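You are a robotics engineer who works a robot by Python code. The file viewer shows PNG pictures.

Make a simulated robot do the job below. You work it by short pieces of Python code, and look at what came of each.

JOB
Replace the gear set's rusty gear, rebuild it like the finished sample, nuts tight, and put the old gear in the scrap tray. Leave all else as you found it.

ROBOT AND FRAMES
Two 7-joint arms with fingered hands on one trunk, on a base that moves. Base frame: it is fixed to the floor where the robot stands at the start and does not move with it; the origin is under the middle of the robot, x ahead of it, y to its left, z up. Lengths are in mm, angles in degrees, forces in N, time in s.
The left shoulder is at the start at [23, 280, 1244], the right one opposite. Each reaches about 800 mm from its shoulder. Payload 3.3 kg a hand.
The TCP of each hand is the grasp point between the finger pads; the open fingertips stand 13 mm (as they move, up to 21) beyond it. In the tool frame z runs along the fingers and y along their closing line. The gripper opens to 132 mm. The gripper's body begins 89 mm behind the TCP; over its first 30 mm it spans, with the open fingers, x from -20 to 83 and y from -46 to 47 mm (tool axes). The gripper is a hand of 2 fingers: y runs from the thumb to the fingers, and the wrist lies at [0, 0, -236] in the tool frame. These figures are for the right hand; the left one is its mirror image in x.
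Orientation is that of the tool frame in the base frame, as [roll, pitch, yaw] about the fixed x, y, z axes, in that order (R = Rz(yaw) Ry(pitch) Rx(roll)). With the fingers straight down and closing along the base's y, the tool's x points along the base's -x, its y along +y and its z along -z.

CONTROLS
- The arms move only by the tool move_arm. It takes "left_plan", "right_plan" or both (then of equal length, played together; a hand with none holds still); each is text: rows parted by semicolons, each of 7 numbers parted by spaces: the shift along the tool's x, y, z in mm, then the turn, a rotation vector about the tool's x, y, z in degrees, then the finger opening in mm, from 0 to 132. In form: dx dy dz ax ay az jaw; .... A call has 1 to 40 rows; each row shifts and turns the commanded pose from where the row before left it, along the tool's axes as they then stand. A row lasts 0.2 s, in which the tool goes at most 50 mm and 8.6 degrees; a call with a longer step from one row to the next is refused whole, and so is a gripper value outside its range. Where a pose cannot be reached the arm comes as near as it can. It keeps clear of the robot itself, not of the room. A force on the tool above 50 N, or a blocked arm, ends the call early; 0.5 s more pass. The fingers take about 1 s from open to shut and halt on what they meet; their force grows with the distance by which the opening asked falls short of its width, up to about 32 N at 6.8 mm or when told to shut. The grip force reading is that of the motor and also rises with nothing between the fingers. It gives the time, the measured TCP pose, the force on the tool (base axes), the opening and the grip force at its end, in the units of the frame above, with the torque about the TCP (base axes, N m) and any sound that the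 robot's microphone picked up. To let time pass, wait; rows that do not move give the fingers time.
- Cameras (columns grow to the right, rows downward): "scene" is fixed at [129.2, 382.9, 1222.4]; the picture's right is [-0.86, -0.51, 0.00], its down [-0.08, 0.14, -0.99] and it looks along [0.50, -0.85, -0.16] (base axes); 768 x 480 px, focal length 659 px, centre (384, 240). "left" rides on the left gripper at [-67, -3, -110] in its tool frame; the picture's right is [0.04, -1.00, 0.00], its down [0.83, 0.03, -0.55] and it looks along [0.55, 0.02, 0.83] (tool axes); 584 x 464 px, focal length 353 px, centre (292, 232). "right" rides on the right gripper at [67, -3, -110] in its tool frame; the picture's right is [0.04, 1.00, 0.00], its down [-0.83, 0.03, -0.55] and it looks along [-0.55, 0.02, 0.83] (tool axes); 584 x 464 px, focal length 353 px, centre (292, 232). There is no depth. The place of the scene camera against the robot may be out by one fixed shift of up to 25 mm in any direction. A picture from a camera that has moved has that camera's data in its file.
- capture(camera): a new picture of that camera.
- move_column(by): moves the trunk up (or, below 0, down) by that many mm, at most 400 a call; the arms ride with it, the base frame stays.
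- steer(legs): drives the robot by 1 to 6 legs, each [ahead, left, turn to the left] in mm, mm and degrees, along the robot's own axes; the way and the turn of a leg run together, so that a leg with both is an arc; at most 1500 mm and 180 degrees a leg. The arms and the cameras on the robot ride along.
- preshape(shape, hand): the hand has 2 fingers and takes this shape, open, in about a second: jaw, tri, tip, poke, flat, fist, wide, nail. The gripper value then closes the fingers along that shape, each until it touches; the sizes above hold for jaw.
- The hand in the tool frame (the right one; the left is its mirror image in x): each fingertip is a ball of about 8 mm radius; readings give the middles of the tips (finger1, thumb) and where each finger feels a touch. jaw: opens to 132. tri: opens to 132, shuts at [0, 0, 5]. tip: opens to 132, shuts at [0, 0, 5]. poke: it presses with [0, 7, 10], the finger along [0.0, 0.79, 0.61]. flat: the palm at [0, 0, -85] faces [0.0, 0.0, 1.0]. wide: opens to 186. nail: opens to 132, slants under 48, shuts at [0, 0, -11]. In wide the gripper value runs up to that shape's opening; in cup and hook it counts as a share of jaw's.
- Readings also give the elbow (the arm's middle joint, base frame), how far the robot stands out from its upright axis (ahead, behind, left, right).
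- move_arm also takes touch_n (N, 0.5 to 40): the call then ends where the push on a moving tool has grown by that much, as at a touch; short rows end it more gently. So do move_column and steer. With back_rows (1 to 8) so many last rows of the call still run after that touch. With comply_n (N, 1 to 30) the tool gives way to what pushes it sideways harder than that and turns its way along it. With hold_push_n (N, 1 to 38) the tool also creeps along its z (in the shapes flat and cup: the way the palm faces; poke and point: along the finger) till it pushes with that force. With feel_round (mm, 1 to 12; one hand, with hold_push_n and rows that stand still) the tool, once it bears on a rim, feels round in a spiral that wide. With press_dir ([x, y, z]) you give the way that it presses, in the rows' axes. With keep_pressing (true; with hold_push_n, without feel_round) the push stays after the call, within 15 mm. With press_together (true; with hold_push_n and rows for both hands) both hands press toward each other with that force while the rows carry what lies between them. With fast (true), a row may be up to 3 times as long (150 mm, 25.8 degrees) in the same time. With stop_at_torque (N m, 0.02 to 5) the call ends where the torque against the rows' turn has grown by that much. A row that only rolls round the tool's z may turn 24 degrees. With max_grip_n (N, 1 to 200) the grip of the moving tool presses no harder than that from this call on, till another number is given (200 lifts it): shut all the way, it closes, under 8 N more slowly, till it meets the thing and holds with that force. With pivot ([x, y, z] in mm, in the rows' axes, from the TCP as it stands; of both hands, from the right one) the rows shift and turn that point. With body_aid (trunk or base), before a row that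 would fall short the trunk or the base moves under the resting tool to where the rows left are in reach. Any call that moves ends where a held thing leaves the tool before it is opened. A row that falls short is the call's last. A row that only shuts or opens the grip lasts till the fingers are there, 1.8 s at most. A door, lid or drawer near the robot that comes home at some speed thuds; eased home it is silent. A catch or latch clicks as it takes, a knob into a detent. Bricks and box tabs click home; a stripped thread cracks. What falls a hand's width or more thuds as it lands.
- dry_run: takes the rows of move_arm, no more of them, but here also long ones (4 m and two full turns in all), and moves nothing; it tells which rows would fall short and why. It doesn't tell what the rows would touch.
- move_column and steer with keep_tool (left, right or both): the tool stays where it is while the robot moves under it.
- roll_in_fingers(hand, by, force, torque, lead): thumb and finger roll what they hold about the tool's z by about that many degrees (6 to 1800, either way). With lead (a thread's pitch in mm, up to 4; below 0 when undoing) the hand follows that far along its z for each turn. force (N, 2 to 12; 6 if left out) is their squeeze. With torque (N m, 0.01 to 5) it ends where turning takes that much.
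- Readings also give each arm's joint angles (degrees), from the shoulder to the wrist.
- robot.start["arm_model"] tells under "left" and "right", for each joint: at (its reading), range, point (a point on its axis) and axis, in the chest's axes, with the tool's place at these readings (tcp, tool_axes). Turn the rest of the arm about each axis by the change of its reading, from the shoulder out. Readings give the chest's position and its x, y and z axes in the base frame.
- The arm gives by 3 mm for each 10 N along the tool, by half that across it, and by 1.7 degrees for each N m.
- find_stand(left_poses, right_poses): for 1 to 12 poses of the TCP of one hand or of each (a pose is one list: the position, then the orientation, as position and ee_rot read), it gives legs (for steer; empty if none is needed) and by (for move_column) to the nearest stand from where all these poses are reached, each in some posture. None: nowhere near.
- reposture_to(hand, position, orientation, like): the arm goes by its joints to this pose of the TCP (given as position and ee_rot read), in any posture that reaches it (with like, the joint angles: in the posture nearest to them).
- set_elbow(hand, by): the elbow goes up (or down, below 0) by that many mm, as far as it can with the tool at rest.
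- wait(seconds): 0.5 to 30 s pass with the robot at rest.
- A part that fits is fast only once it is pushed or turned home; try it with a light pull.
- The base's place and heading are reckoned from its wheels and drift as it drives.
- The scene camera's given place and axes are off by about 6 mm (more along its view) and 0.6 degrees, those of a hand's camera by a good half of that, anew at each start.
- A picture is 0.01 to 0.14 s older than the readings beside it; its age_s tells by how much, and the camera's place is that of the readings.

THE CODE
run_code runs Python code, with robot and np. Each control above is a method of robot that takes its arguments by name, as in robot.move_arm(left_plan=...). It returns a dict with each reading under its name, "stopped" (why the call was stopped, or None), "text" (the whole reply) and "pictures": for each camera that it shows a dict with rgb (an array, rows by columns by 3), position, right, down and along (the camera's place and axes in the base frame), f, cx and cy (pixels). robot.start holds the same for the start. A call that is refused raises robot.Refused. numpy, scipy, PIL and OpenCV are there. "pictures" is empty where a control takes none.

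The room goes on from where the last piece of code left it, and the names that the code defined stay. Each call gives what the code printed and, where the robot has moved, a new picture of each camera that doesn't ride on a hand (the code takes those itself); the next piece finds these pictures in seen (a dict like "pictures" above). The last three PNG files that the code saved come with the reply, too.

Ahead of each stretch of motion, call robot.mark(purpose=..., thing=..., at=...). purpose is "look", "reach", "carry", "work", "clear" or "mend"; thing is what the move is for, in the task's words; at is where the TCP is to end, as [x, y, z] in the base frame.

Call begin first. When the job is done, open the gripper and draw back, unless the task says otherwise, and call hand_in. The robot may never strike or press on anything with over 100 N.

Request:
begin()

```text
The code runs in /workdir/runs/start0.
clock: 0.0
left_position: [280.2, -53.0, 1233.2]
left_ee_rot: [180.0, -0.1, 180.0]
left_force: [-0.4, -0.8, -0.8]
left_wrist_torque: [-0.02, 0.01, -0.03]
left_opening: 131.9
left_gripper_force: 0.0
left_shape: jaw
left_fingertips: [[-0.1, 73.9, 4.4], [0.0, -75.8, 5.4]]
left_joint angles: [161.9, -20.2, -118.8, 72.5, -39.2, 78.4, -65.8]
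left_elbow: [122.6, 157.0, 1490.7]
right_position: [278.8, -301.0, 1121.8]
right_ee_rot: [179.9, 0.1, 179.9]
right_force: [0.6, -0.4, -0.4]
right_wrist_torque: [0.0, 0.01, 0.01]
right_opening: 132.0
right_gripper_force: 0.1
right_shape: jaw
right_fingertips: [[-0.5, 74.4, 5.2], [-0.3, -73.8, 5.4]]
right_joint angles: [-19.3, 139.5, 46.2, 131.4, -64.4, 41.8, 80.5]
right_elbow: [123.6, -452.3, 1459.0]
trunk travel left (down, up): [-525.0, 236.0]
robot x, y, heading: [-1.9, -0.8, -0.1]
stands out: [371.0, 280.0, 345.0, 530.0]
chest position: [6.6, -3.3, 1242.4]
chest axes: [[0.9999, 0.0, -0.017], [0.0, 1.0, 0.0019], [0.017, -0.0019, 0.9999]]
at 0 s; pictures: scene
```

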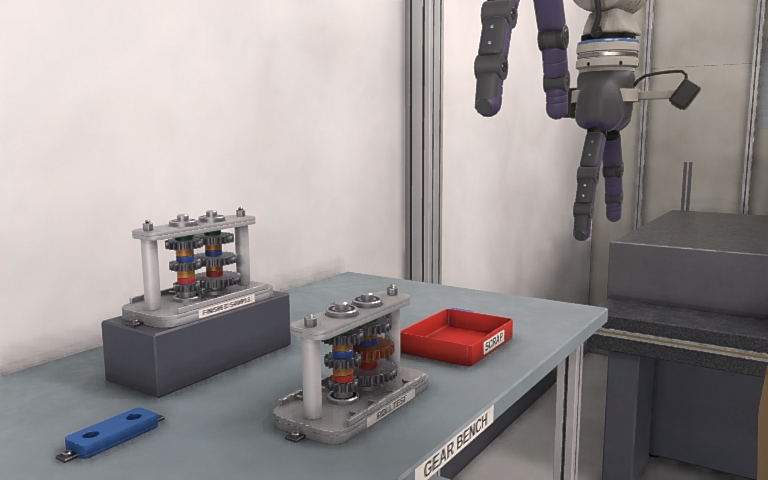

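```python
from PIL import Image
import os, json
print(os.getcwd())
print(robot.start.keys())
print(robot.start['arm_model'])
P={}
for c in ['scene','left','right']:
    r=robot.capture(camera=c)
    P[c]=r['pictures'][c]
    print({k:v for k,v in P[c].items() if k!='rgb'})
    im=Image.fromarray(P[c]['rgb'])
    if c=='scene':
        im=im.crop((40,180,540,480)).resize((1500,900),Image.LANCZOS)
    else:
        im=im.resize((im.width*2,im.height*2),Image.LANCZOS)
    im.save(f'{c}0.png')
```

```text
/workdir/runs/start0
dict_keys(['stopped', 'text', 'clock', 'left_position', 'left_ee_rot', 'left_force', 'left_wrist_torque', 'left_opening', 'left_gripper_force', 'left_shape', 'left_fingertips', 'left_joint angles', 'left_elbow', 'right_position', 'right_ee_rot', 'right_force', 'right_wrist_torque', 'right_opening', 'right_gripper_force', 'right_shape', 'right_fingertips', 'right_joint angles', 'right_elbow', 'trunk travel left (down, up)', 'robot x, y, heading', 'stands out', 'chest position', 'chest axes', 'pictures', 'arm_model'])
{'left': {'at': [161.93, -20.17, -118.83, 72.53, -39.17, 78.36, -65.75], 'range': [[-66.0, 170.0], [-23.0, 147.0], [-147.0, 147.0], [2.0, 144.0], [-84.0, 84.0], [-115.0, 115.0], [-172.0, 172.0]], 'point': [[17.0, 216.5, 0.5], [17.0, 282.6, 0.4], [42.2, 252.6, 78.4], [111.5, 159.4, 248.3], [202.5, -18.8, 247.3], [265.9, -47.3, 234.2], [266.9, -47.4, 179.2]], 'axis': [[0.0, -1.0, 0.0019], [-0.9514, 0.0006, 0.3079], [-0.289, 0.3431, -0.8937], [0.8847, 0.4524, -0.1125], [-0.1659, 0.0801, -0.9829], [0.4107, 0.9118, 0.005], [-0.0184, 0.0028, 0.9998]], 'slides': [False, False, False, False, False, False, False], 'tcp': [270.3, -47.9, -2.1], 'tool_axes': [[-0.9998, 0.0, -0.0184], [0.0001, 1.0, -0.0028], [0.0184, -0.0028, -0.9998]]}, 'right': {'at':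 [-19.3, 139.55, 46.19, 131.43, -64.38, 41.84, 80.53], 'range': [[-66.0, 170.0], [-23.0, 147.0], [-147.0, 147.0], [2.0, 144.0], [-84.0, 84.0], [-115.0, 115.0], [-172.0, 172.0]], 'point': [[17.0, -211.8, 1.3], [17.0, -277.8, 1.4], [38.8, -334.4, 64.3], [112.6, -450.8, 217.2], [220.2, -287.8, 173.9], [267.7, -295.8, 122.1], [268.8, -296.0, 67.1]], 'axis': [[0.0, -1.0, 0.0019], [-0.9446, 0.0007, 0.3282], [0.2498, -0.6474, 0.72], [-0.5342, 0.5281, 0.6601], [0.7217, -0.1218, 0.6814], [0.166, 0.9861, 0.0005], [0.0192, -0.0028, -0.9998]], 'slides': [False, False, False, False, False, False, False], 'tcp': [272.3, -296.5, -114.2], 'tool_axes': [[-0.9998, 0.0016, -0.0192], [0.0016, 1.0, -0.0027], [0.0192, -0.0028, -0.9998]]}}
{'position': array([ 129.2,  382.9, 1222.4]), 'right': array([-0.8599, -0.5105,  0.    ]), 'down': array([-0.081 ,  0.1364, -0.9873]), 'along': array([ 0.5041, -0.849 , -0.1586]), 'f': 659.4, 'cx': 384.0, 'cy': 240.0, 'age_s': 0.051}
{'position': array([ 346.7,  -56.2, 1344.9]), 'right': array([-0.0402, -0.9992, -0.0011]), 'down': array([-0.832 ,  0.0329,  0.5538]), 'along': array([-0.5533,  0.0232, -0.8326]), 'f': 352.6, 'cx': 292.0, 'cy': 232.0, 'age_s': 0.055}
{'position': array([ 212.6, -303.1, 1230.2]), 'right': array([-3.840e-02,  9.992e-01, -3.000e-04]), 'down': array([0.8325, 0.0322, 0.5532]), 'along': array([ 0.5528,  0.0209, -0.8331]), 'f': 352.6, 'cx': 292.0, 'cy': 232.0, 'age_s': 0.026}
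at 0 s; pictures: scene0.png, left0.png, right0.png
```

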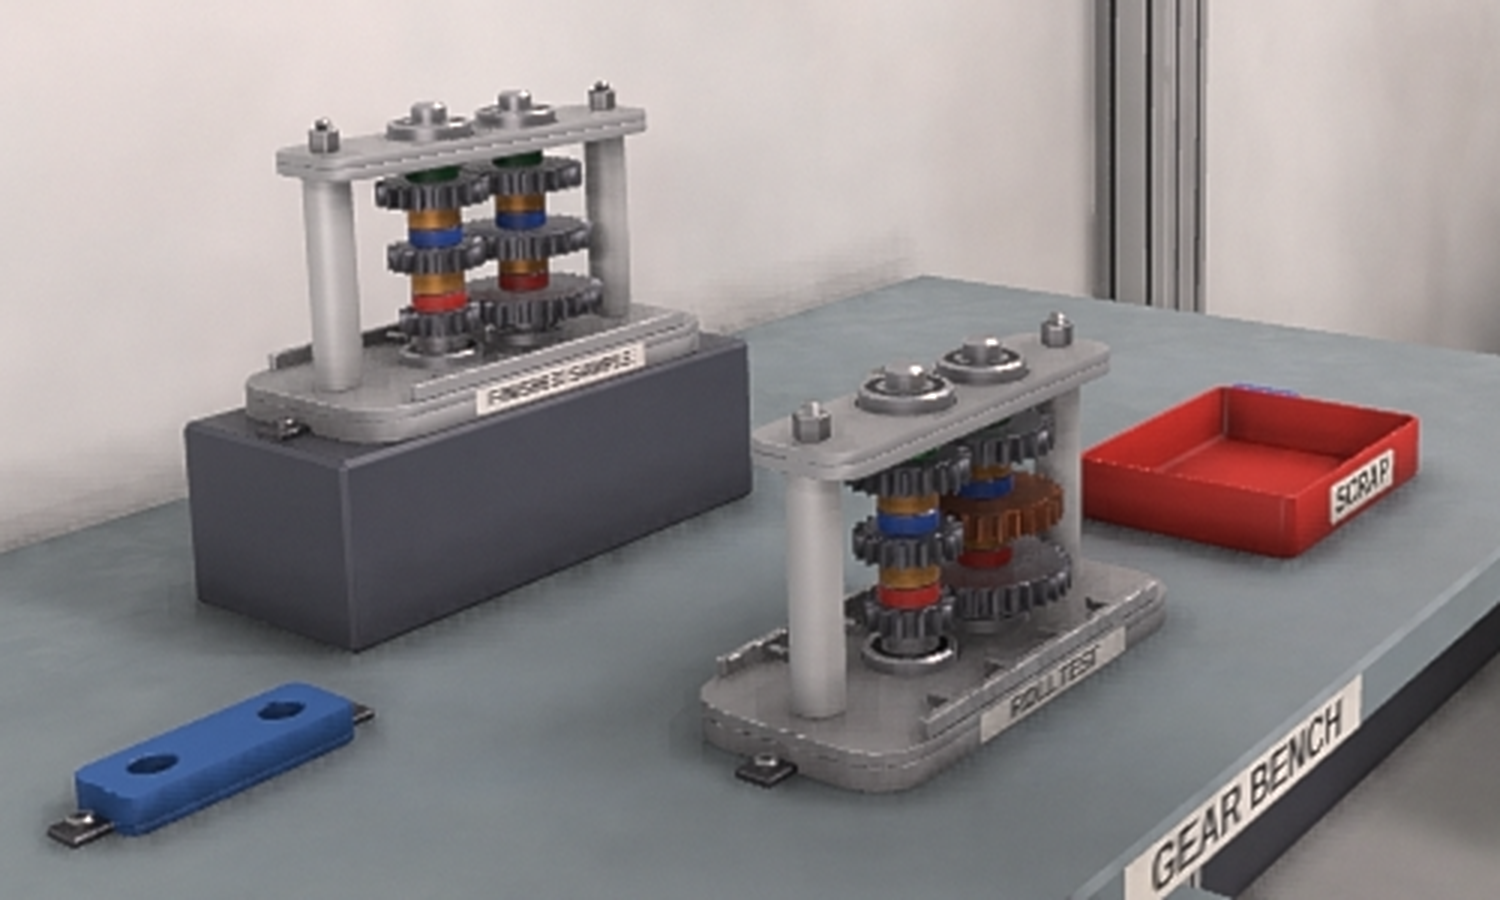

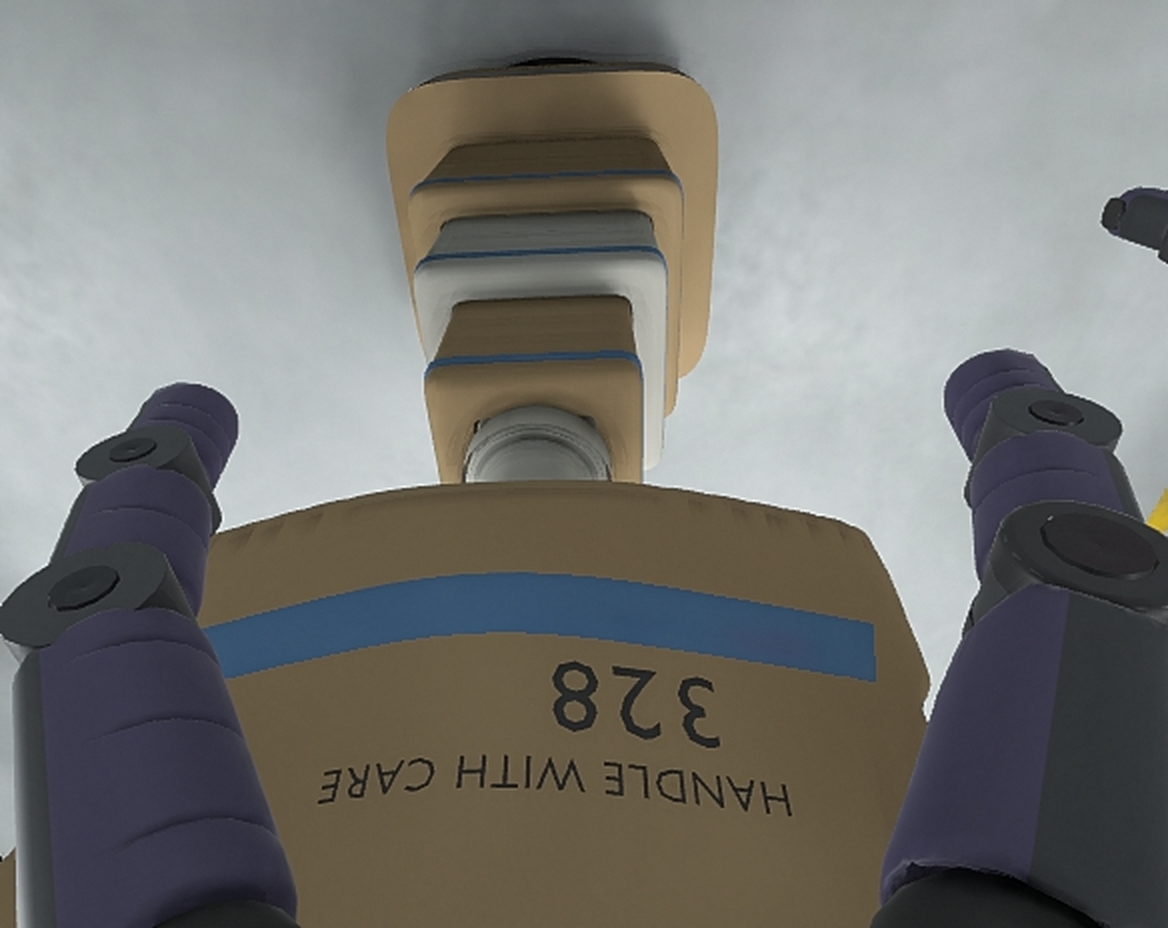

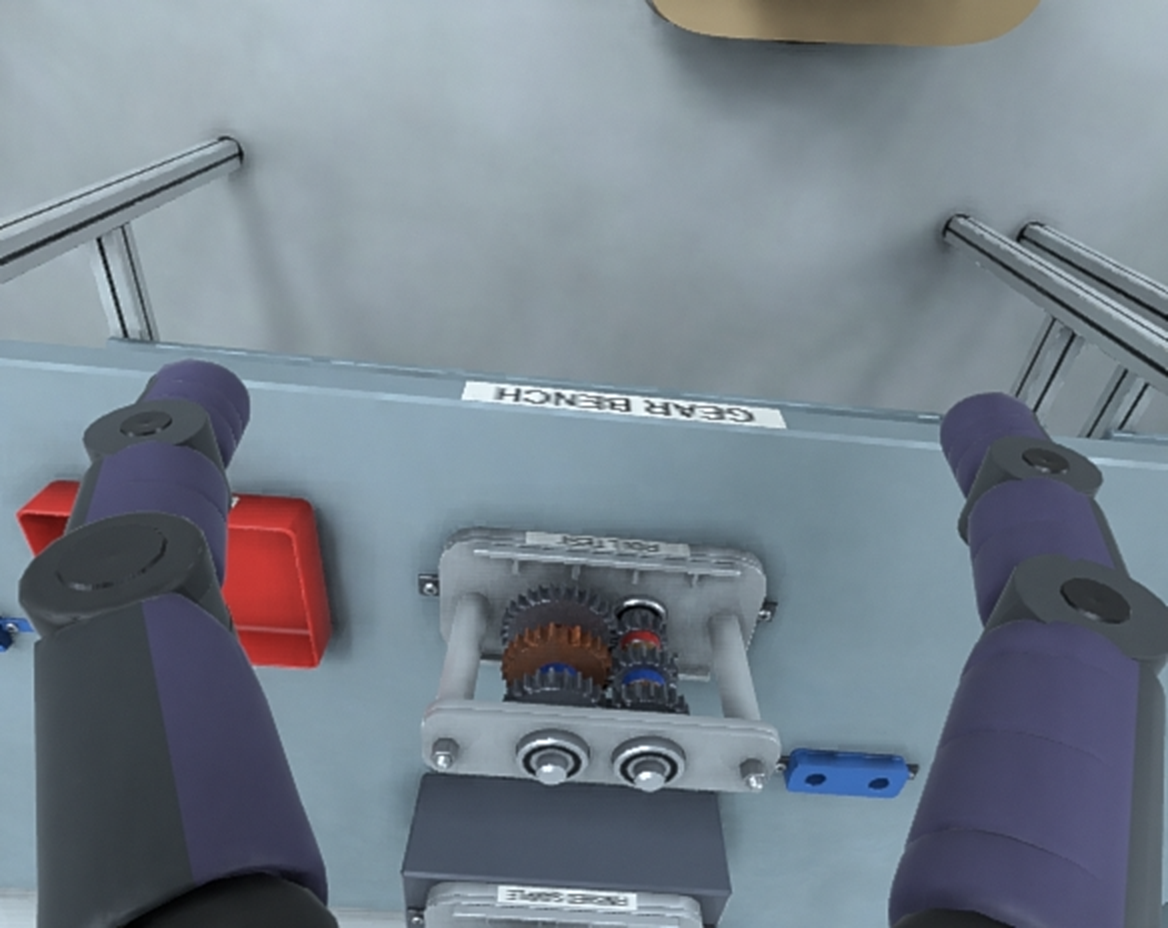

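```python
from PIL import ImageDraw
from scipy.spatial.transform import Rotation as Rot
import cv2
np.set_printoptions(precision=1,suppress=True)
def cap(c,n=4):
    ps=[robot.capture(camera=c)['pictures'][c] for i in range(n)]
    p=dict(ps[-1]); p['rgb']=np.mean([q['rgb'].astype(float) for q in ps],0).round().astype(np.uint8)
    return p
def ray(p,u,v):
    d=np.array(p['along'])+np.array(p['right'])*(u-p['cx'])/p['f']+np.array(p['down'])*(v-p['cy'])/p['f']
    return np.array(p['position'],float),d/np.linalg.norm(d)
def onz(p,u,v,z):
    o,d=ray(p,u,v); return o+d*(z-o[2])/d[2]
def proj(p,X):
    d=np.array(X,float)-np.array(p['position'])
    w=d@np.array(p['along'])
    return np.stack([p['cx']+p['f']*(d@np.array(p['right']))/w,p['cy']+p['f']*(d@np.array(p['down']))/w],-1)
def tri(*obs):
    A=np.zeros((3,3));b=np.zeros(3);rs=[]
    for p,u,v in obs:
        o,d=ray(p,u,v);M=np.eye(3)-np.outer(d,d);A+=M;b+=M@o;rs.append((o,M))
    X=np.linalg.solve(A,b)
    return X,[round(float(np.linalg.norm(M@(X-o))),1) for o,M in rs]
def zoom(p,box,s,name,grid=10,pts=None,gamma=1.0):
    x0,y0,x1,y1=box
    a=p['rgb']
    if gamma!=1: a=(255*(a/255.)**gamma).astype(np.uint8)
    im=Image.fromarray(a).crop(box).resize((int((x1-x0)*s),int((y1-y0)*s)),Image.BICUBIC)
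    d=ImageDraw.Draw(im)
    # pixel coords: continuous, pixel i covers [i,i+1]
    for x in range((x0//grid+1)*grid,x1,grid):
        d.line([((x-x0)*s,0),((x-x0)*s,8)],fill=(255,255,0)); d.text(((x-x0)*s+2,8),str(x),fill=(255,255,0))
    for y in range((y0//grid+1)*grid,y1,grid):
        d.line([(0,(y-y0)*s),(8,(y-y0)*s)],fill=(255,255,0)); d.text((10,(y-y0)*s-5),str(y),fill=(255,255,0))
    if pts is not None:
        for u,v in pts:
            X,Y=(u-x0)*s,(v-y0)*s
            d.ellipse([X-1.5,Y-1.5,X+1.5,Y+1.5],fill=(0,255,0))
    im.save(name)
S0=cap('scene',8);R0=cap('right',8)
zoom(S0,(270,270,450,450),6,'a.png')
zoom(S0,(110,195,290,345),6,'b.png')
zoom(R0,(195,245,405,415),6,'c.png')
```

```text
at 0 s; pictures: a.png, b.png, c.png
```

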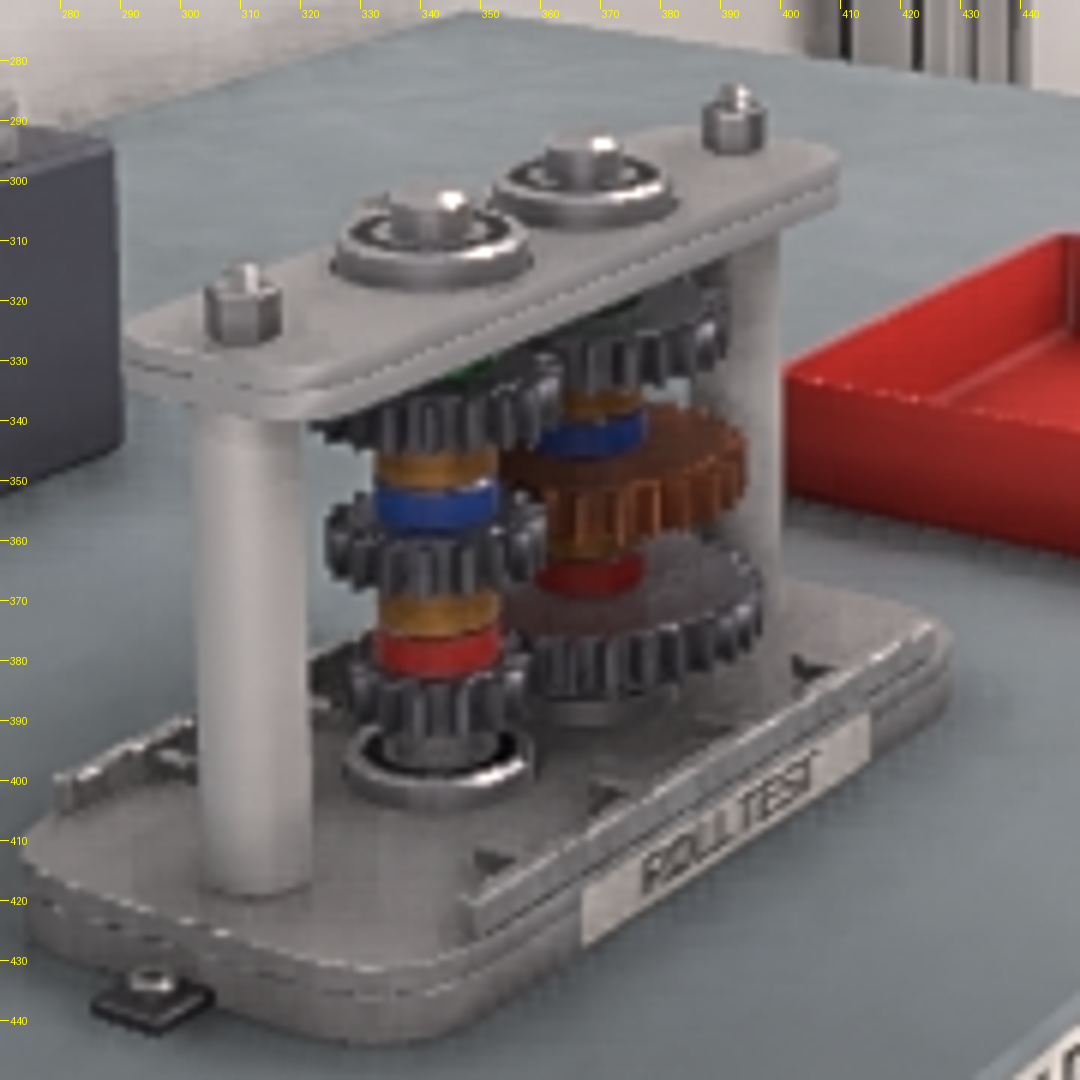

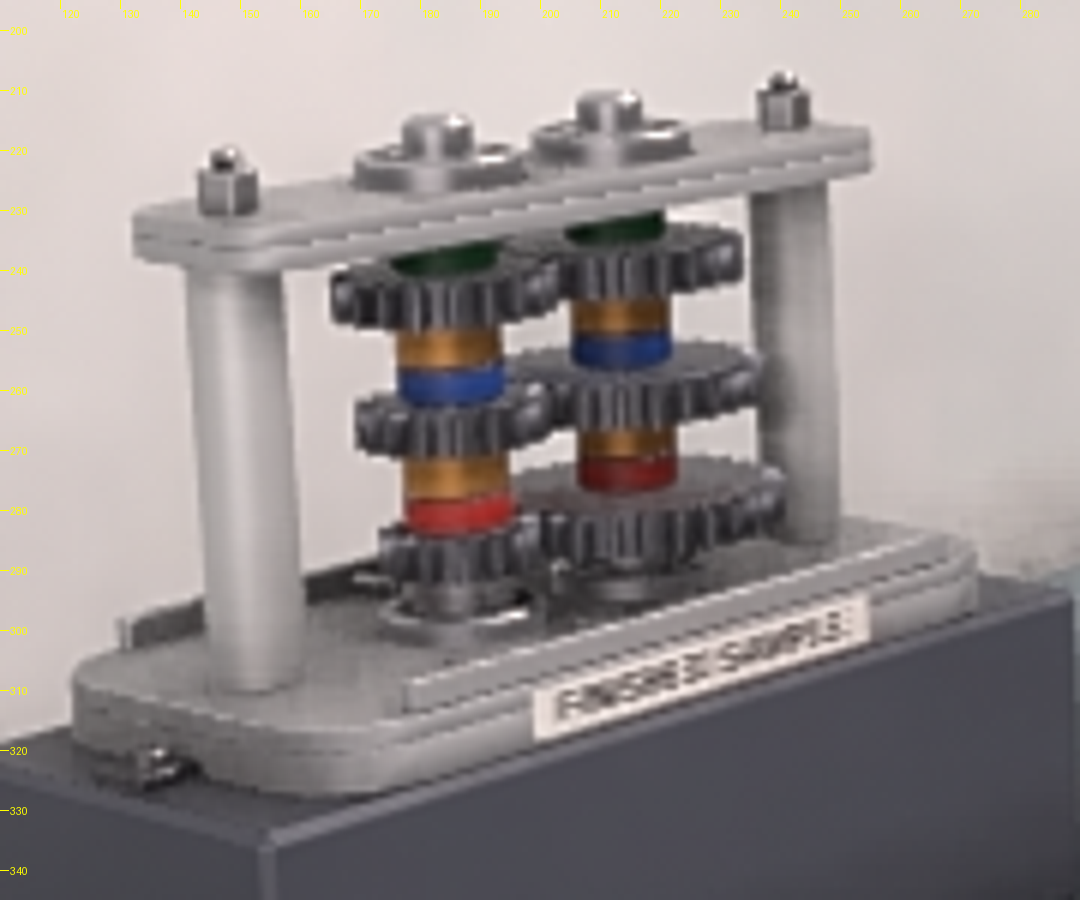

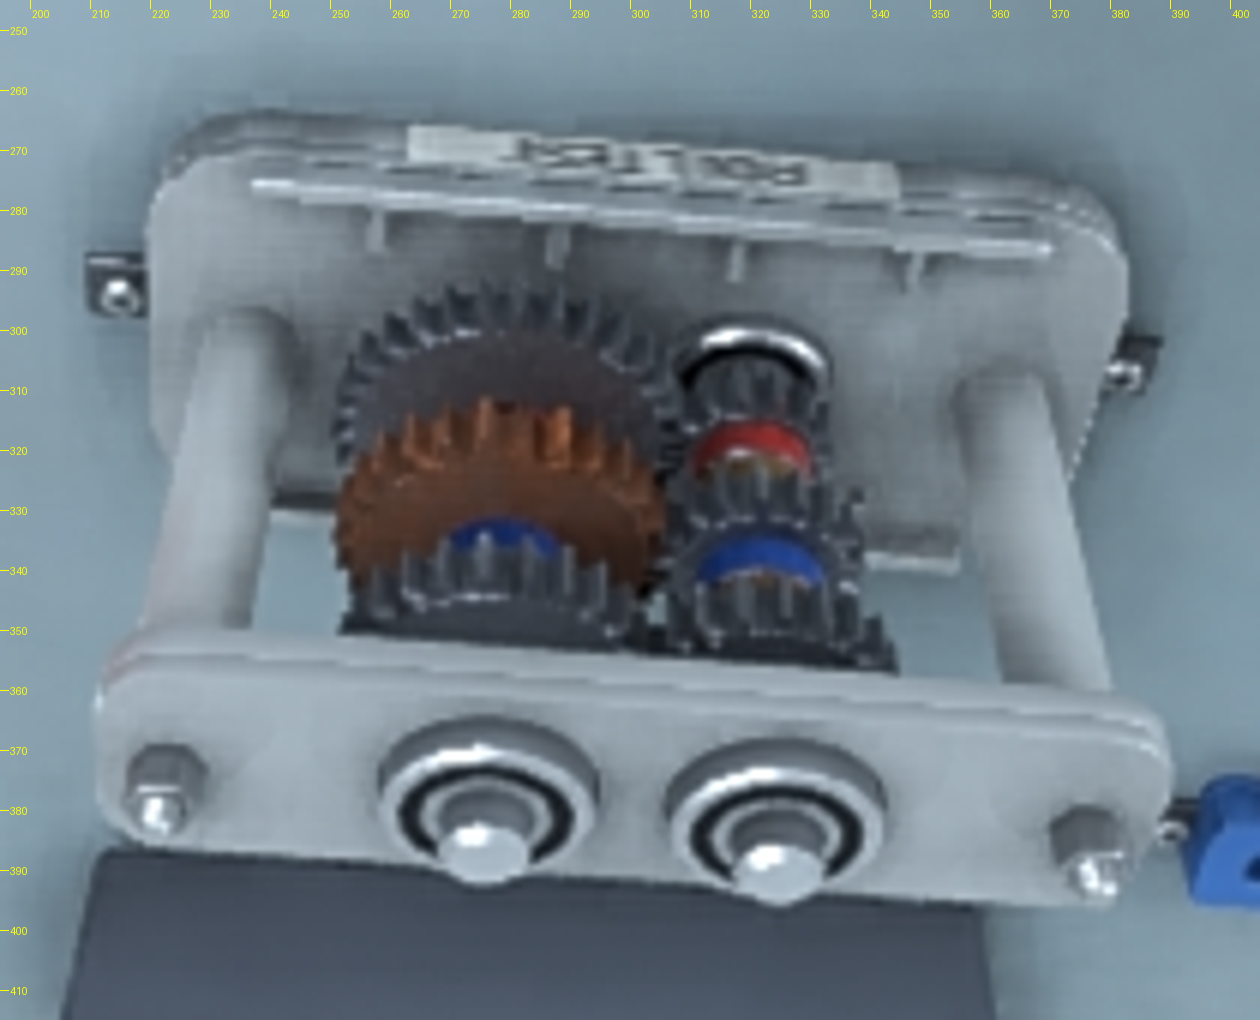

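```python
pairs={'studL':((311,315),(377.5,391.5)),'studR':((392.5,285),(221,380.5)),'shaftL':((341.7,303),(324.5,390.5)),'shaftR':((367.3,294.2),(275.5,387)),
'clampL':((295.3,433),(382,307.5))}
for k,(a,b) in pairs.items():
    print(k,tri((S0,*a),(R0,*b)))
zoom(S0,(380,290,540,380),7,'a.png')
zoom(R0,(0,220,180,360),6,'b.png')
zoom(R0,(370,350,480,420),8,'c.png')
```

```text
studL (array([ 565.6, -197. , 1014.6]), [6.8, 6.8])
studR (array([ 553.8, -363.7, 1016. ]), [8.8, 8.8])
shaftL (array([ 563. , -254.6, 1016.2]), [6.6, 6.6])
shaftR (array([ 559.2, -306.8, 1016.3]), [6.9, 6.9])
clampL (array([ 566.3, -165.3,  887.4]), [5.5, 5.5])
at 0 s; pictures: a.png, b.png, c.png
```

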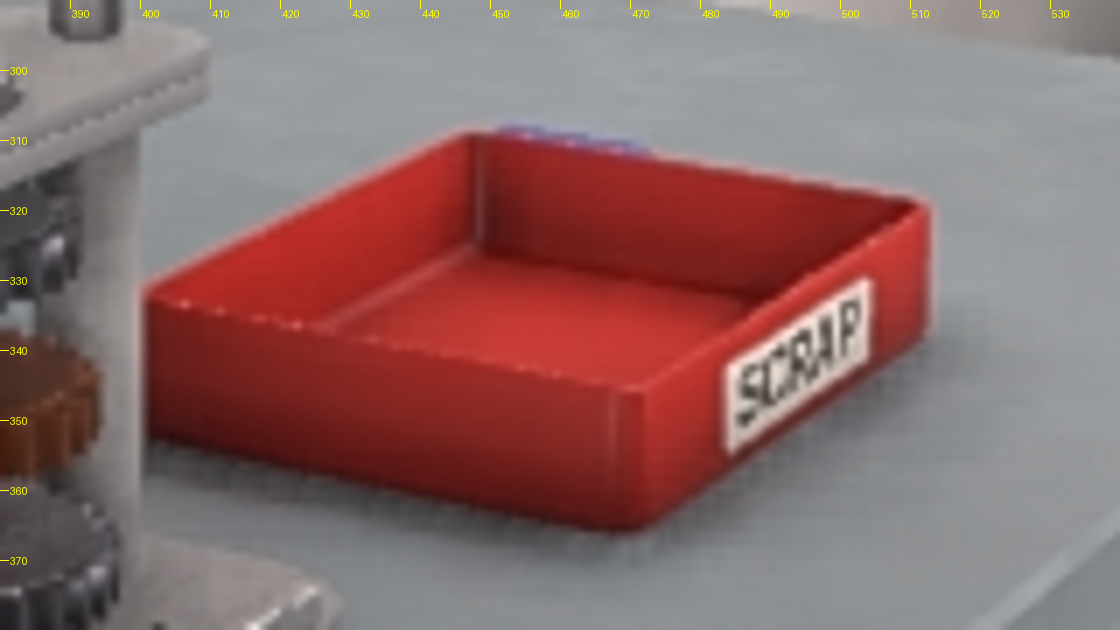

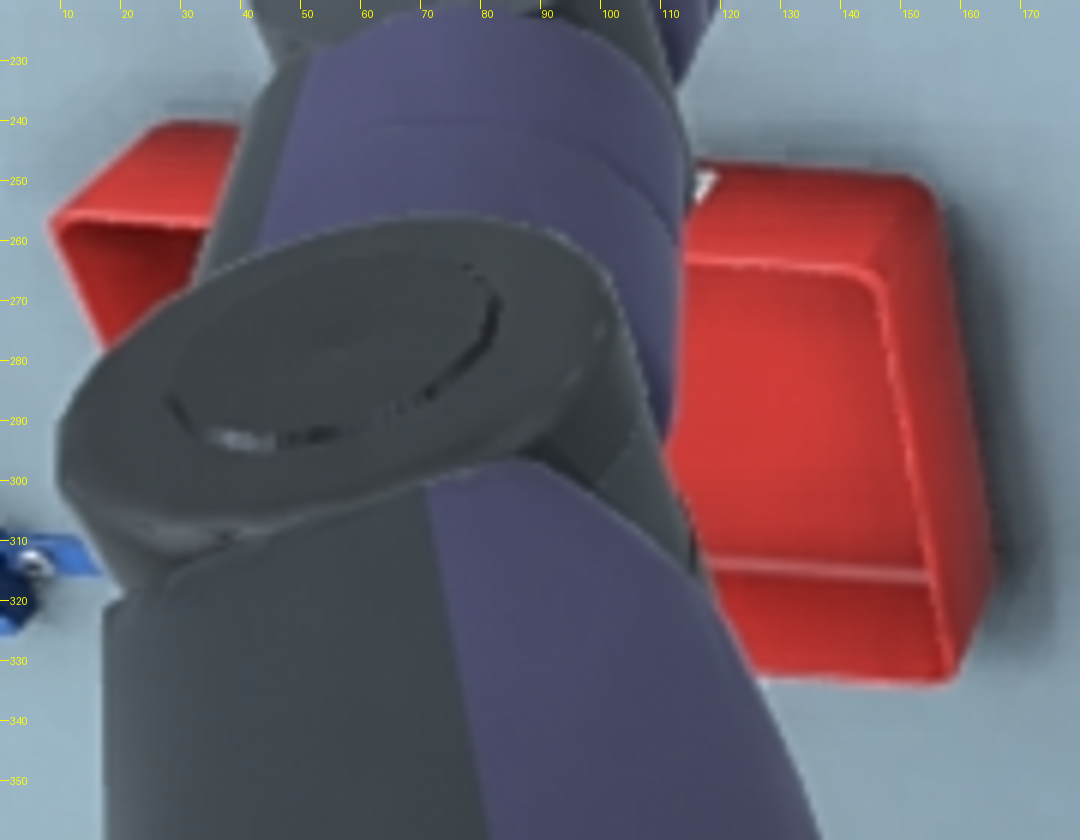

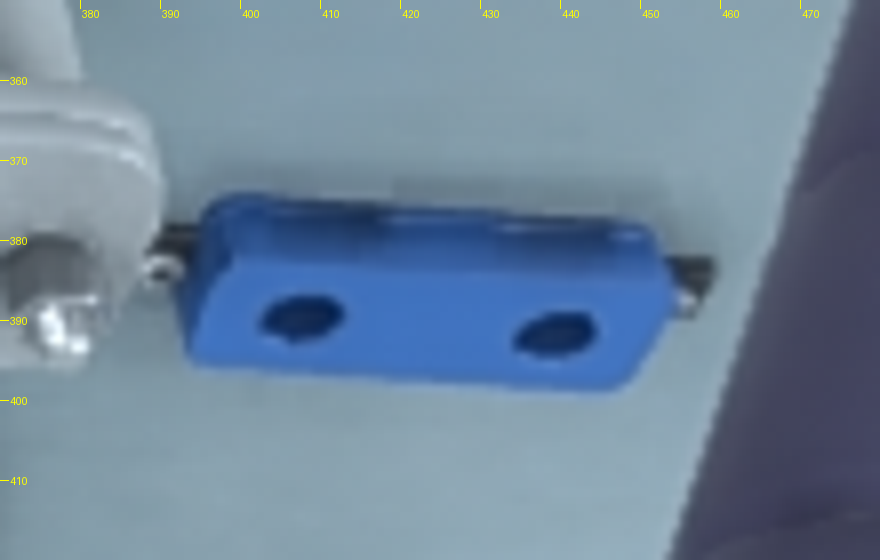

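```python
def ortho(p,z,xr,yr,s,name=None,grid=50):
    # image: up = +x, left = +y
    xs=np.arange(xr[1],xr[0],-1/s); ys=np.arange(yr[1],yr[0],-1/s)
    X,Y=np.meshgrid(xs,ys,indexing='ij')
    W=np.stack([X,Y,np.full_like(X,z)],-1)
    uv=proj(p,W)-0.5
    bad=((W-p['position'])@p['along'])<1
    uv[bad]=-100
    a=cv2.remap(p['rgb'],uv[...,0].astype(np.float32),uv[...,1].astype(np.float32),cv2.INTER_CUBIC)
    im=Image.fromarray(a); d=ImageDraw.Draw(im)
    for x in range(int(np.ceil(xr[0]/grid))*grid,int(xr[1]),grid):
        d.line([(0,(xr[1]-x)*s),(10,(xr[1]-x)*s)],fill=(255,255,0)); d.text((12,(xr[1]-x)*s-5),str(x),fill=(255,255,0))
    for y in range(int(np.ceil(yr[0]/grid))*grid,int(yr[1]),grid):
        d.line([((yr[1]-y)*s,0),((yr[1]-y)*s,10)],fill=(255,255,0)); d.text(((yr[1]-y)*s-10,12),str(y),fill=(255,255,0))
    if name: im.save(name)
    return im
ortho(R0,878,(300,1050),(-1000,400),1,'a.png')
ortho(S0,885,(300,1050),(-1000,400),1,'b.png')
print(tri((S0,90,434.5),(R0,439.5,391.5)),tri((S0,133.5,416.5),(R0,407.7,389.7)))
print(tri((S0,471,345),(R0,146,266)),tri((S0,512,319),(R0,9,257)))
```

```text
(array([750.1, -37.1, 893.2]), [5.2, 5.2]) (array([746.2, -91.4, 894. ]), [5.3, 5.3])
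(array([ 478.6, -458.7,  921.4]), [7.0, 7.0]) (array([ 470. , -606.2,  924.5]), [7.8, 7.8])
at 0 s; pictures: a.png, b.png
```

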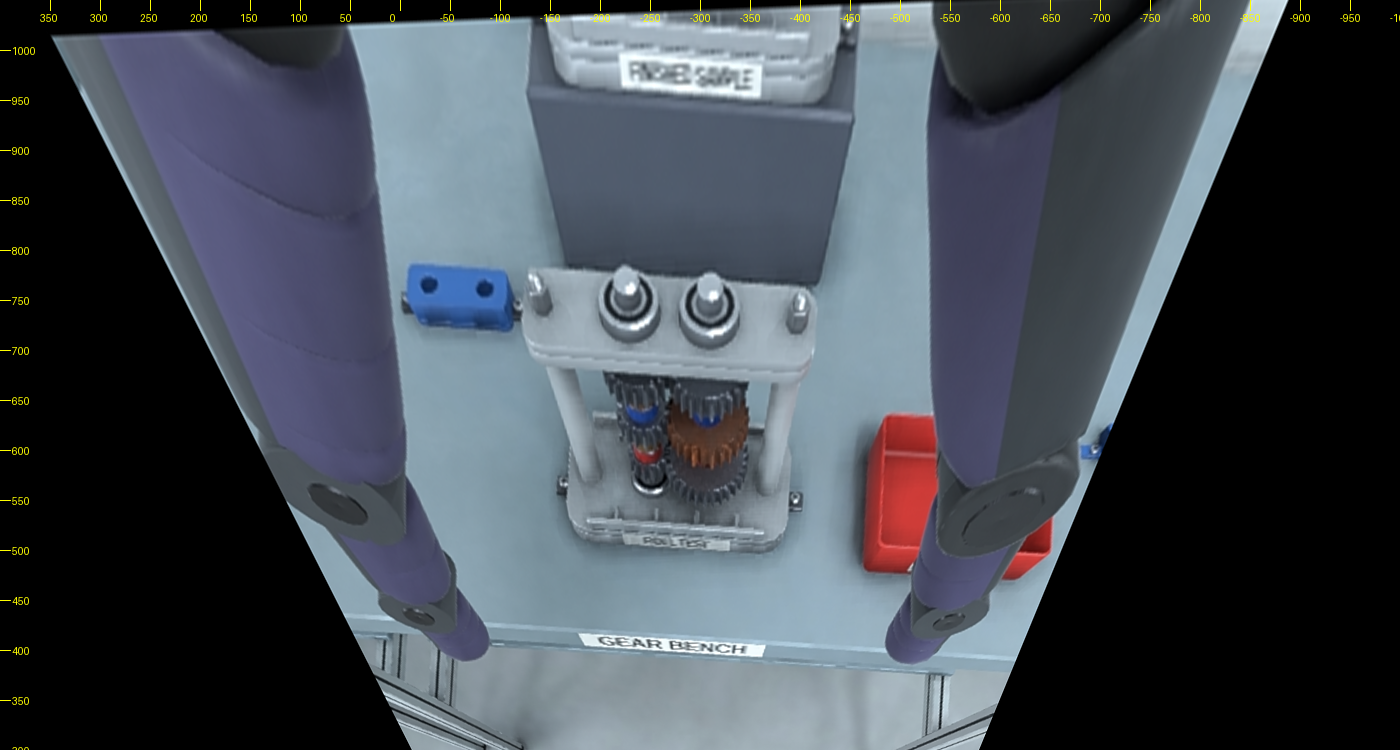

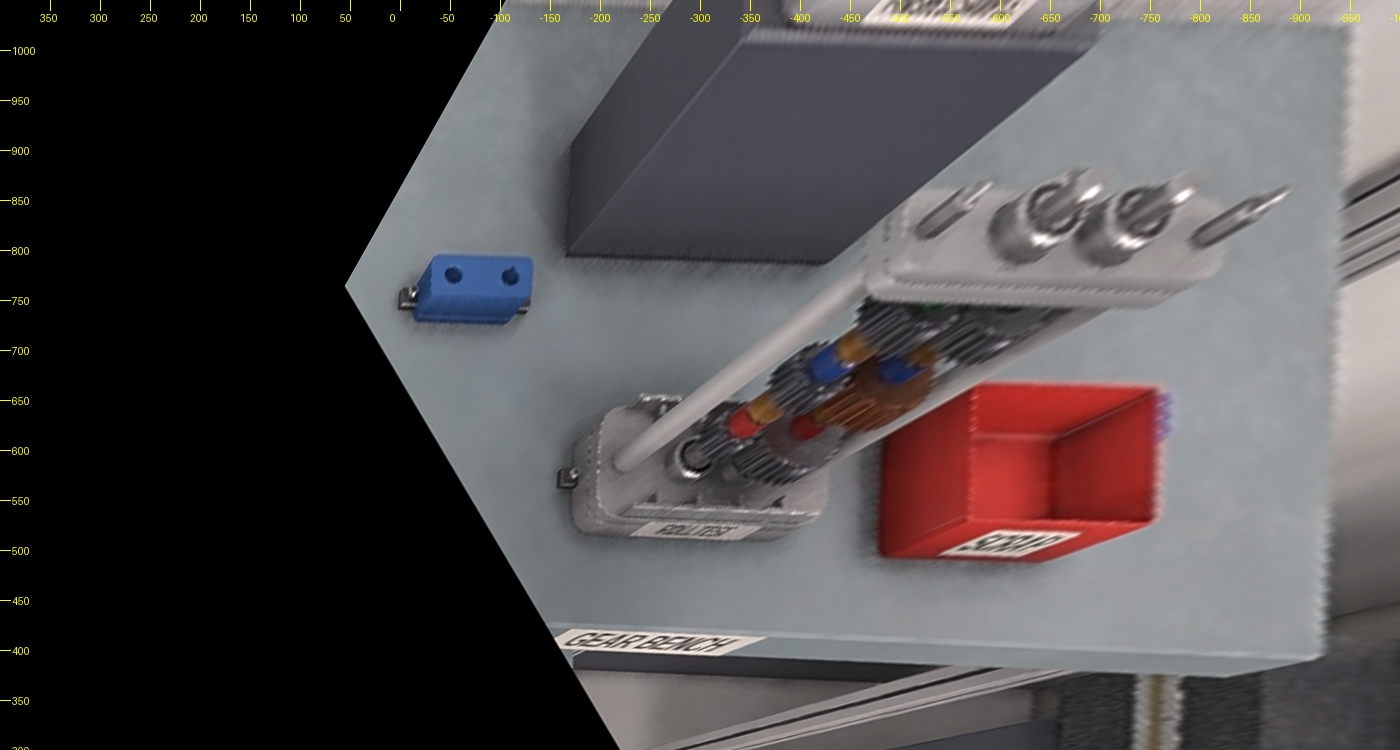

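```python
from scipy.spatial.transform import Slerp
ST={'last':robot.start}
def RR(e): return Rot.from_euler('xyz',e,degrees=True)
def down(yaw): return RR([180,0,180+yaw])   # yaw 0: right camera looks along +x
def state():
    return ST['last']
def pose(h='right'):
    s=state(); return np.array(s[h+'_position'],float),RR(s[h+'_ee_rot'])
def mkrows(p0,R0_,j0,wps,step=40,astep=7.5):
    # wps: (pos,Rot,jaw[,step]) ; straight pieces
    rows=[];p=np.array(p0,float);R=R0_;j=j0
    for w in wps:
        q=np.array(w[0],float);Q=w[1] if w[1] is not None else R;jj=w[2] if w[2] is not None else j
        st=w[3] if len(w)>3 else step
        rv=(R.inv()*Q).as_rotvec()
        n=max(1,int(np.ceil(max(np.linalg.norm(q-p)/st,np.degrees(np.linalg.norm(rv))/astep)-1e-6)))
        Rc=R
        for i in range(n):
            d=Rc.inv().apply((q-p)/n)
            jv=j+(jj-j)*(i+1)/n if (j>0 and jj>0) else jj
            rows.append(list(d)+list(np.degrees(rv)/n)+[jv])
            Rc=Rc*Rot.from_rotvec(rv/n)
        p,R,j=q,Q,jj
    return rows
def txt(rows): return '; '.join(' '.join(f'{x:.3f}' for x in r) for r in rows)
JAW={'right':132,'left':132}
def show(r,h='right'):
    print('t',r.get('clock'),'stop:',r['stopped'],'| p',r[h+'_position'],'rot',r[h+'_ee_rot'],'F',r[h+'_force'],'T',r[h+'_wrist_torque'],'open',r[h+'_opening'],'grip',r[h+'_gripper_force'],'q',r[h+'_joint angles'])
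    extra=[l for l in r['text'].split('\n') if not any(l.startswith(k) for k in ['left_','right_','clock','trunk travel','robot x','stands out','chest'])]
    if extra: print('   ',' / '.join(extra))
def do(r,h='right'):
    ST['last']=r; show(r,h); return r
def go(wps,h='right',step=40,astep=7.5,extra=None,**kw):
    p,R=pose(h); rows=mkrows(p,R,JAW[h],wps,step,astep)
    if extra: rows+=extra
    r=robot.move_arm(**{h+'_plan':txt(rows)},**kw); JAW[h]=rows[-1][6]
    return do(r,h)
def dry(wps,h='right'):
    p,R=pose(h); rows=mkrows(p,R,JAW[h],wps,100,20)
    r=robot.dry_run(**{h+'_plan':txt(rows)}); print(r['text'])
dry([([400,-230,1170],down(45),36),([565,-197,1060],down(45),36),([565,-197,1005],down(45),36)])
dry([([400,-230,1170],down(60),36),([565,-197,1060],down(90),36),([560,-300,960],down(90),36),([560,-300,1100],down(90),36),([560,-550,1100],down(90),36)])
dry([([400,-230,1170],down(-60),36),([565,-197,1060],down(-90),36),([560,-300,960],down(-90),36),([560,-300,1100],down(-90),36),([560,-550,1100],down(-90),36)])
```

```text
right hand would fall short: row 2, 3, 4, 5, 6, 7 (row 2: joint 2, 5 at its end (1 is at the shoulder); short by 21.0 mm and 6.0 degrees; another posture of the arm reaches the last pose; with body_aid the robot looks for a place from which the rows are in reach)
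right fingertips at the last pose, as now bent (base frame): [[512.0, -143.0, 1001.0], [616.0, -248.0, 1001.0]]
right hand would fall short: row 3, 4, 5, 6, 7, 8, 9, 10, 11, 12, 13, 14 (row 3: joint 2, 5 at its end (1 is at the shoulder); short by 33.0 mm and 14.0 degrees; no clear posture reaches the last pose from here; it does with the base 100.0 mm ahead and 0.0 to the left; it does with the tool turned by [0.0, -30.0, 0.0] degrees about the base axes; with body_aid the robot looks for a place from which the rows are in reach)
right fingertips at the last pose, as now bent (base frame): [[485.0, -548.0, 1096.0], [633.0, -548.0, 1096.0]]
right hand would fall short: row 2, 3, 4, 5, 6, 7, 8, 9, 10, 11, 12, 13 (row 2: joint 2, 5 at its end (1 is at the shoulder); short by 18.0 mm and 7.0 degrees; no clear posture reaches the last pose from here; it does with the base 100.0 mm ahead and 0.0 to the left; it does with the tool turned by [0.0, -30.0, 0.0] degrees about the base axes; with body_aid the robot looks for a place from which the rows are in reach)
right fingertips at the last pose, as now bent (base frame): [[633.0, -549.0, 1096.0], [485.0, -549.0, 1097.0]]
at 0 s; pictures: scene
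```

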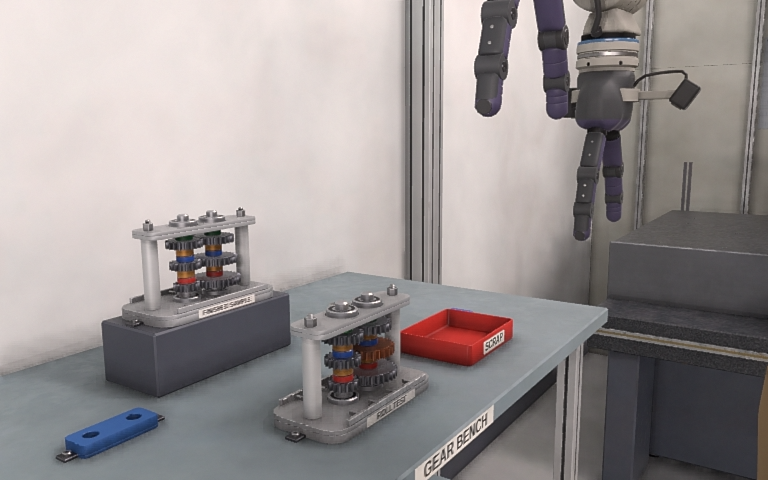

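```python
AM=robot.start['arm_model']
def fk(h,q,full=False):
    m=AM[h];R=np.eye(3);t=np.zeros(3);pts=[]
    for i in range(7):
        a=np.array(m['axis'][i]);a=a/np.linalg.norm(a);c=np.array(m['point'][i])
        pts.append(R@c+t)
        Ri=Rot.from_rotvec(a*np.radians(q[i]-m['at'][i])).as_matrix()
        t=R@(c-Ri@c)+t;R=R@Ri
    p=R@np.array(m['tcp'])+t; A=R@np.array(m['tool_axes']).T
    return (p,A,pts) if full else (p,A)
s=robot.start
C=np.array(s['chest axes']).T;cp=np.array(s['chest position'])
for h in ['left','right']:
    p,A,pts=fk(h,AM[h]['at'],True);print(C@p+cp,Rot.from_matrix(C@A).as_euler('xyz',degrees=True)); print([np.linalg.norm(pts[i+1]-pts[i]).round() for i in range(6)])
def P6(p,yaw): return [float(x) for x in p]+[180,0,((180+yaw+180)%360)-180]
for yaw in [0,45,90,-90]:
    poses=[P6(p,yaw) for p in [(565,-197,1005),(565,-197,1080),(554,-364,1005),(554,-364,1080),(560,-300,950),(540,-540,920),(540,-540,1050),(460,-200,885),(680,-280,885),(560,0,885)]]
    r=robot.find_stand(right_poses=poses); print(yaw,r['text'])
```

```text
[ 276.8  -51.2 1235.6] [-179.9    0.1  180. ]
[np.float64(66.0), np.float64(87.0), np.float64(206.0), np.float64(200.0), np.float64(71.0), np.float64(55.0)]
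[ 276.9 -299.6 1123. ] [-180.     0.1  179.9]
[np.float64(66.0), np.float64(87.0), np.float64(206.0), np.float64(200.0), np.float64(71.0), np.float64(55.0)]
0 legs: [[150.0, 0.0, 0.0], [0.0, 0.0, 15.0]]
by: 0.0
45 legs: [[150.0, 0.0, 0.0], [0.0, 0.0, 15.0]]
by: 0.0
90 legs: [[150.0, 0.0, 0.0], [0.0, 0.0, 15.0]]
by: 0.0
-90 legs: [[225.0, 0.0, 0.0], [0.0, 0.0, 15.0]]
by: 100.0
at 0 s; pictures: scene
```

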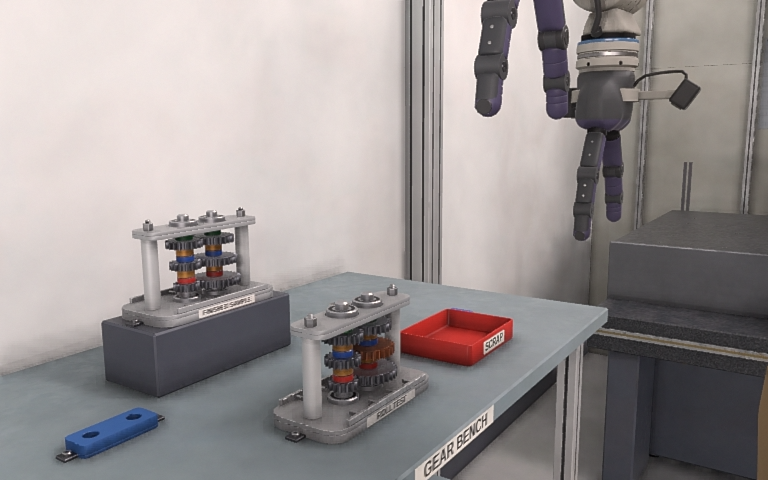

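```python
from scipy.optimize import least_squares
print('base front',onz(R0,420,20,0),onz(R0,420,20,150),onz(R0,420,20,250))
print('legs',onz(R0,116,76,0),onz(R0,478,113,0),onz(R0,515,116,0))
print('edge',onz(R0,230,199,875),onz(R0,395,215,875))
def ik(h,p,A,q0,w=0.02):
    rg=np.array(AM[h]['range']);mid=rg.mean(1);half=(rg[:,1]-rg[:,0])/2
    def f(q):
        pp,AA=fk(h,q)
        return np.r_[(pp-p),Rot.from_matrix(AA@A.T).as_rotvec()*300,w*100*((q-mid)/half)**3]
    r=least_squares(f,np.clip(q0,rg[:,0]+1,rg[:,1]-1),bounds=(rg[:,0],rg[:,1]),max_nfev=40)
    e=f(r.x);return r.x,np.linalg.norm(e[:6]),np.min(np.minimum(r.x-rg[:,0],rg[:,1]-r.x))
def chest(dx,dy,dz,th=0):
    Rz=Rot.from_euler('z',th,degrees=True).as_matrix()
    return Rz@C,Rz@cp+np.array([dx,dy,dz])
import time
t0=time.time()
tasks=[(565,-197,1005),(565,-197,1100),(554,-364,1080),(560,-300,950),(540,-540,920),(540,-540,1050),(460,-200,885),(680,-280,885),(560,0,885)]
for dx,dz in [(150,0),(200,0),(150,100),(200,100),(200,200)]:
    Cc,c=chest(dx,0,dz);out=[]
    for t in tasks:
        q,e,m=ik('right',Cc.T@(np.array(t)-c),Cc.T@down(86).as_matrix(),np.array([20,90,46,80,-40,50,0.]))
        out.append((round(e),round(m)))
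        if t==(560,-300,950): qq=q
    print(dx,dz,out,qq)
print(time.time()-t0)
```

```text
base front [253.   81.3   0. ] [248.1  34.4 150. ] [244.8   3.2 250. ]
legs [ 445.1 -864.8    0. ] [516.  344.7   0. ] [521.1 475.1   0. ]
edge [ 405.9 -366.5  875. ] [ 419.7 -174.5  875. ]
150 0 [(44, 0), (49, 0), (0, 1), (0, 0), (0, 10), (0, 9), (49, 0), (93, 0), (201, 0)] [-64.3 147.   50.6  98.7 -62.1  16.8 -23.4]
200 0 [(27, 0), (31, 0), (0, 7), (0, 3), (0, 20), (0, 15), (46, 0), (65, 0), (192, 0)] [-57.1 144.4  43.3 114.6 -55.8  13.  -13.8]
150 100 [(68, 0), (45, 0), (0, 5), (41, 0), (27, 0), (0, 15), (0, 21), (8, 0), (247, 0)] [-66.  147.   31.5 103.7 -38.1   8.1 -20.9]
200 100 [(52, 0), (28, 0), (0, 10), (22, 0), (4, 0), (0, 22), (0, 21), (0, 13), (238, 0)] [-66.  147.   30.4 111.8 -38.3   2.6 -16.3]
200 200 [(105, 0), (54, 0), (0, 3), (0, 23), (89, 0), (0, 5), (0, 14), (0, 17), (0, 5)] [  71.7   37.8 -106.3   87.6  -61.2  -13.9  -37.6]
2.037006378173828
at 0 s; pictures: none, as the robot has not moved
```

```python
rng=np.random.default_rng(0)
def multi(h,t,yaw,dx,dy,dz,n=12,th=0):
    Cc,c=chest(dx,dy,dz,th);rg=np.array(AM[h]['range']);res=[]
    for i in range(n):
        q,e,m=ik(h,Cc.T@(np.array(t)-c),Cc.T@down(yaw).as_matrix(),rng.uniform(rg[:,0],rg[:,1]))
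        if e<1 and not any(np.abs(q-r[0]).max()<15 for r in res): res.append((q,m,Cc@fk(h,q,True)[2][3]+c))
    return sorted(res,key=lambda r:-r[1])
for dx,dz in [(150,0),(200,0),(200,100),(200,200)]:
    for t in [(560,-300,950),(565,-197,1080)]:
        print(dx,dz,t)
        for q,m,el in multi('right',t,86,dx,0,dz): print('   ',q,round(m),el)
```

```text
150 0 (560, -300, 950)
    [ 112.8   34.6 -124.1   97.9  -66.7   14.9  -25. ] 17 [ 414.3 -427.1 1323.1]
    [122.1 -21.8 141.9 100.9  46.9  21.6  20. ] 1 [ 422.  -189.2 1367.6]
    [-64.3 147.   50.6  98.7 -62.1  16.8 -23.4] 0 [ 413.6 -421.4 1334.6]
150 0 (565, -197, 1080)
    [ 132.    15.2 -125.7   92.7  -65.2   38.3  -12.7] 19 [ 400.8 -335.4 1419.4]
200 0 (560, -300, 950)
    [ 115.1   40.5 -123.4  113.4  -67.3   10.1  -16.5] 17 [ 445.9 -452.4 1326.2]
    [-57.1 144.4  43.3 114.6 -55.8  13.  -13.8] 3 [ 444.7 -435.  1357.4]
    [128.2 -22.6 147.  115.7  40.7  15.8  11.6] 0 [ 456.4 -183.5 1391.1]
200 0 (565, -197, 1080)
    [ 134.9   21.1 -120.8  108.4  -64.9   34.6   -2.2] 19 [ 435.2 -363.3 1427.8]
200 100 (560, -300, 950)
    [  94.    40.5 -117.5  104.6  -64.7   -3.9  -23.3] 19 [ 462.  -450.9 1343.1]
    [109.5 -21.8 146.4 107.5  38.7   3.8  15.5] 1 [ 492.9 -187.4 1409.3]
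200 100 (565, -197, 1080)
    [ 118.6   22.1 -120.3  110.6  -63.3   17.4   -0.2] 21 [ 477.4 -367.9 1460.2]
200 200 (560, -300, 950)
    [  71.7   37.8 -106.3   87.6  -61.2  -13.9  -37.6] 23 [ 454.2 -438.1 1354.4]
    [  13.4    8.4  -18.    89.1   53.7 -104.6  147.3] 10 [ 313.  -314.9 1166.4]
    [ 88.8 -21.9 140.1  91.5  39.2  -3.   25. ] 1 [ 499.7 -189.1 1411.7]
200 200 (565, -197, 1080)
    [ 100.4   21.6 -119.4  104.2  -62.9    2.6   -5.2] 21 [ 502.  -365.4 1475.9]
at 0 s; pictures: none, as the robot has not moved
```

```python
for tgt,yw in [([310,190,1190],150),([310,190,1190],135)]:
    dry([(tgt,down(yw),132)],'left')
```

```text
every row is in reach
left fingertips at the last pose, as now bent (base frame): [[271.0, 128.0, 1187.0], [345.0, 257.0, 1188.0]]
every row is in reach
left fingertips at the last pose, as now bent (base frame): [[255.0, 139.0, 1187.0], [361.0, 245.0, 1188.0]]
at 0 s; pictures: scene
```

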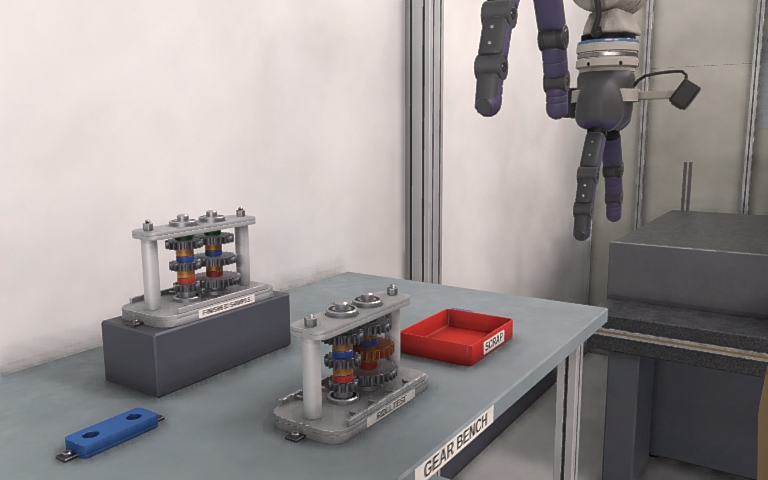

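```python
robot.mark(purpose='look',thing='new gear',at=[310,190,1190])
r=go([([310,190,1190],down(160),132)],'left',astep=8.4)
L1=cap('left',6)
zoom(L1,(0,0,584,464),2,'a.png',grid=50)
```

```text
t 5.2 stop: None | p [307.9, 190.3, 1192.2] rot [-179.9, 0.0, -20.0] F [0.5, 0.4, 0.3] T [0.01, -0.01, 0.01] open 131.9 grip 0.1 q [153.6, 22.4, -115.4, 111.1, -70.7, 53.6, 64.8]
    left joints allow a turn about the tool's z of: [240.0, -110.0]
at 5 s; pictures: scene, a.png
```

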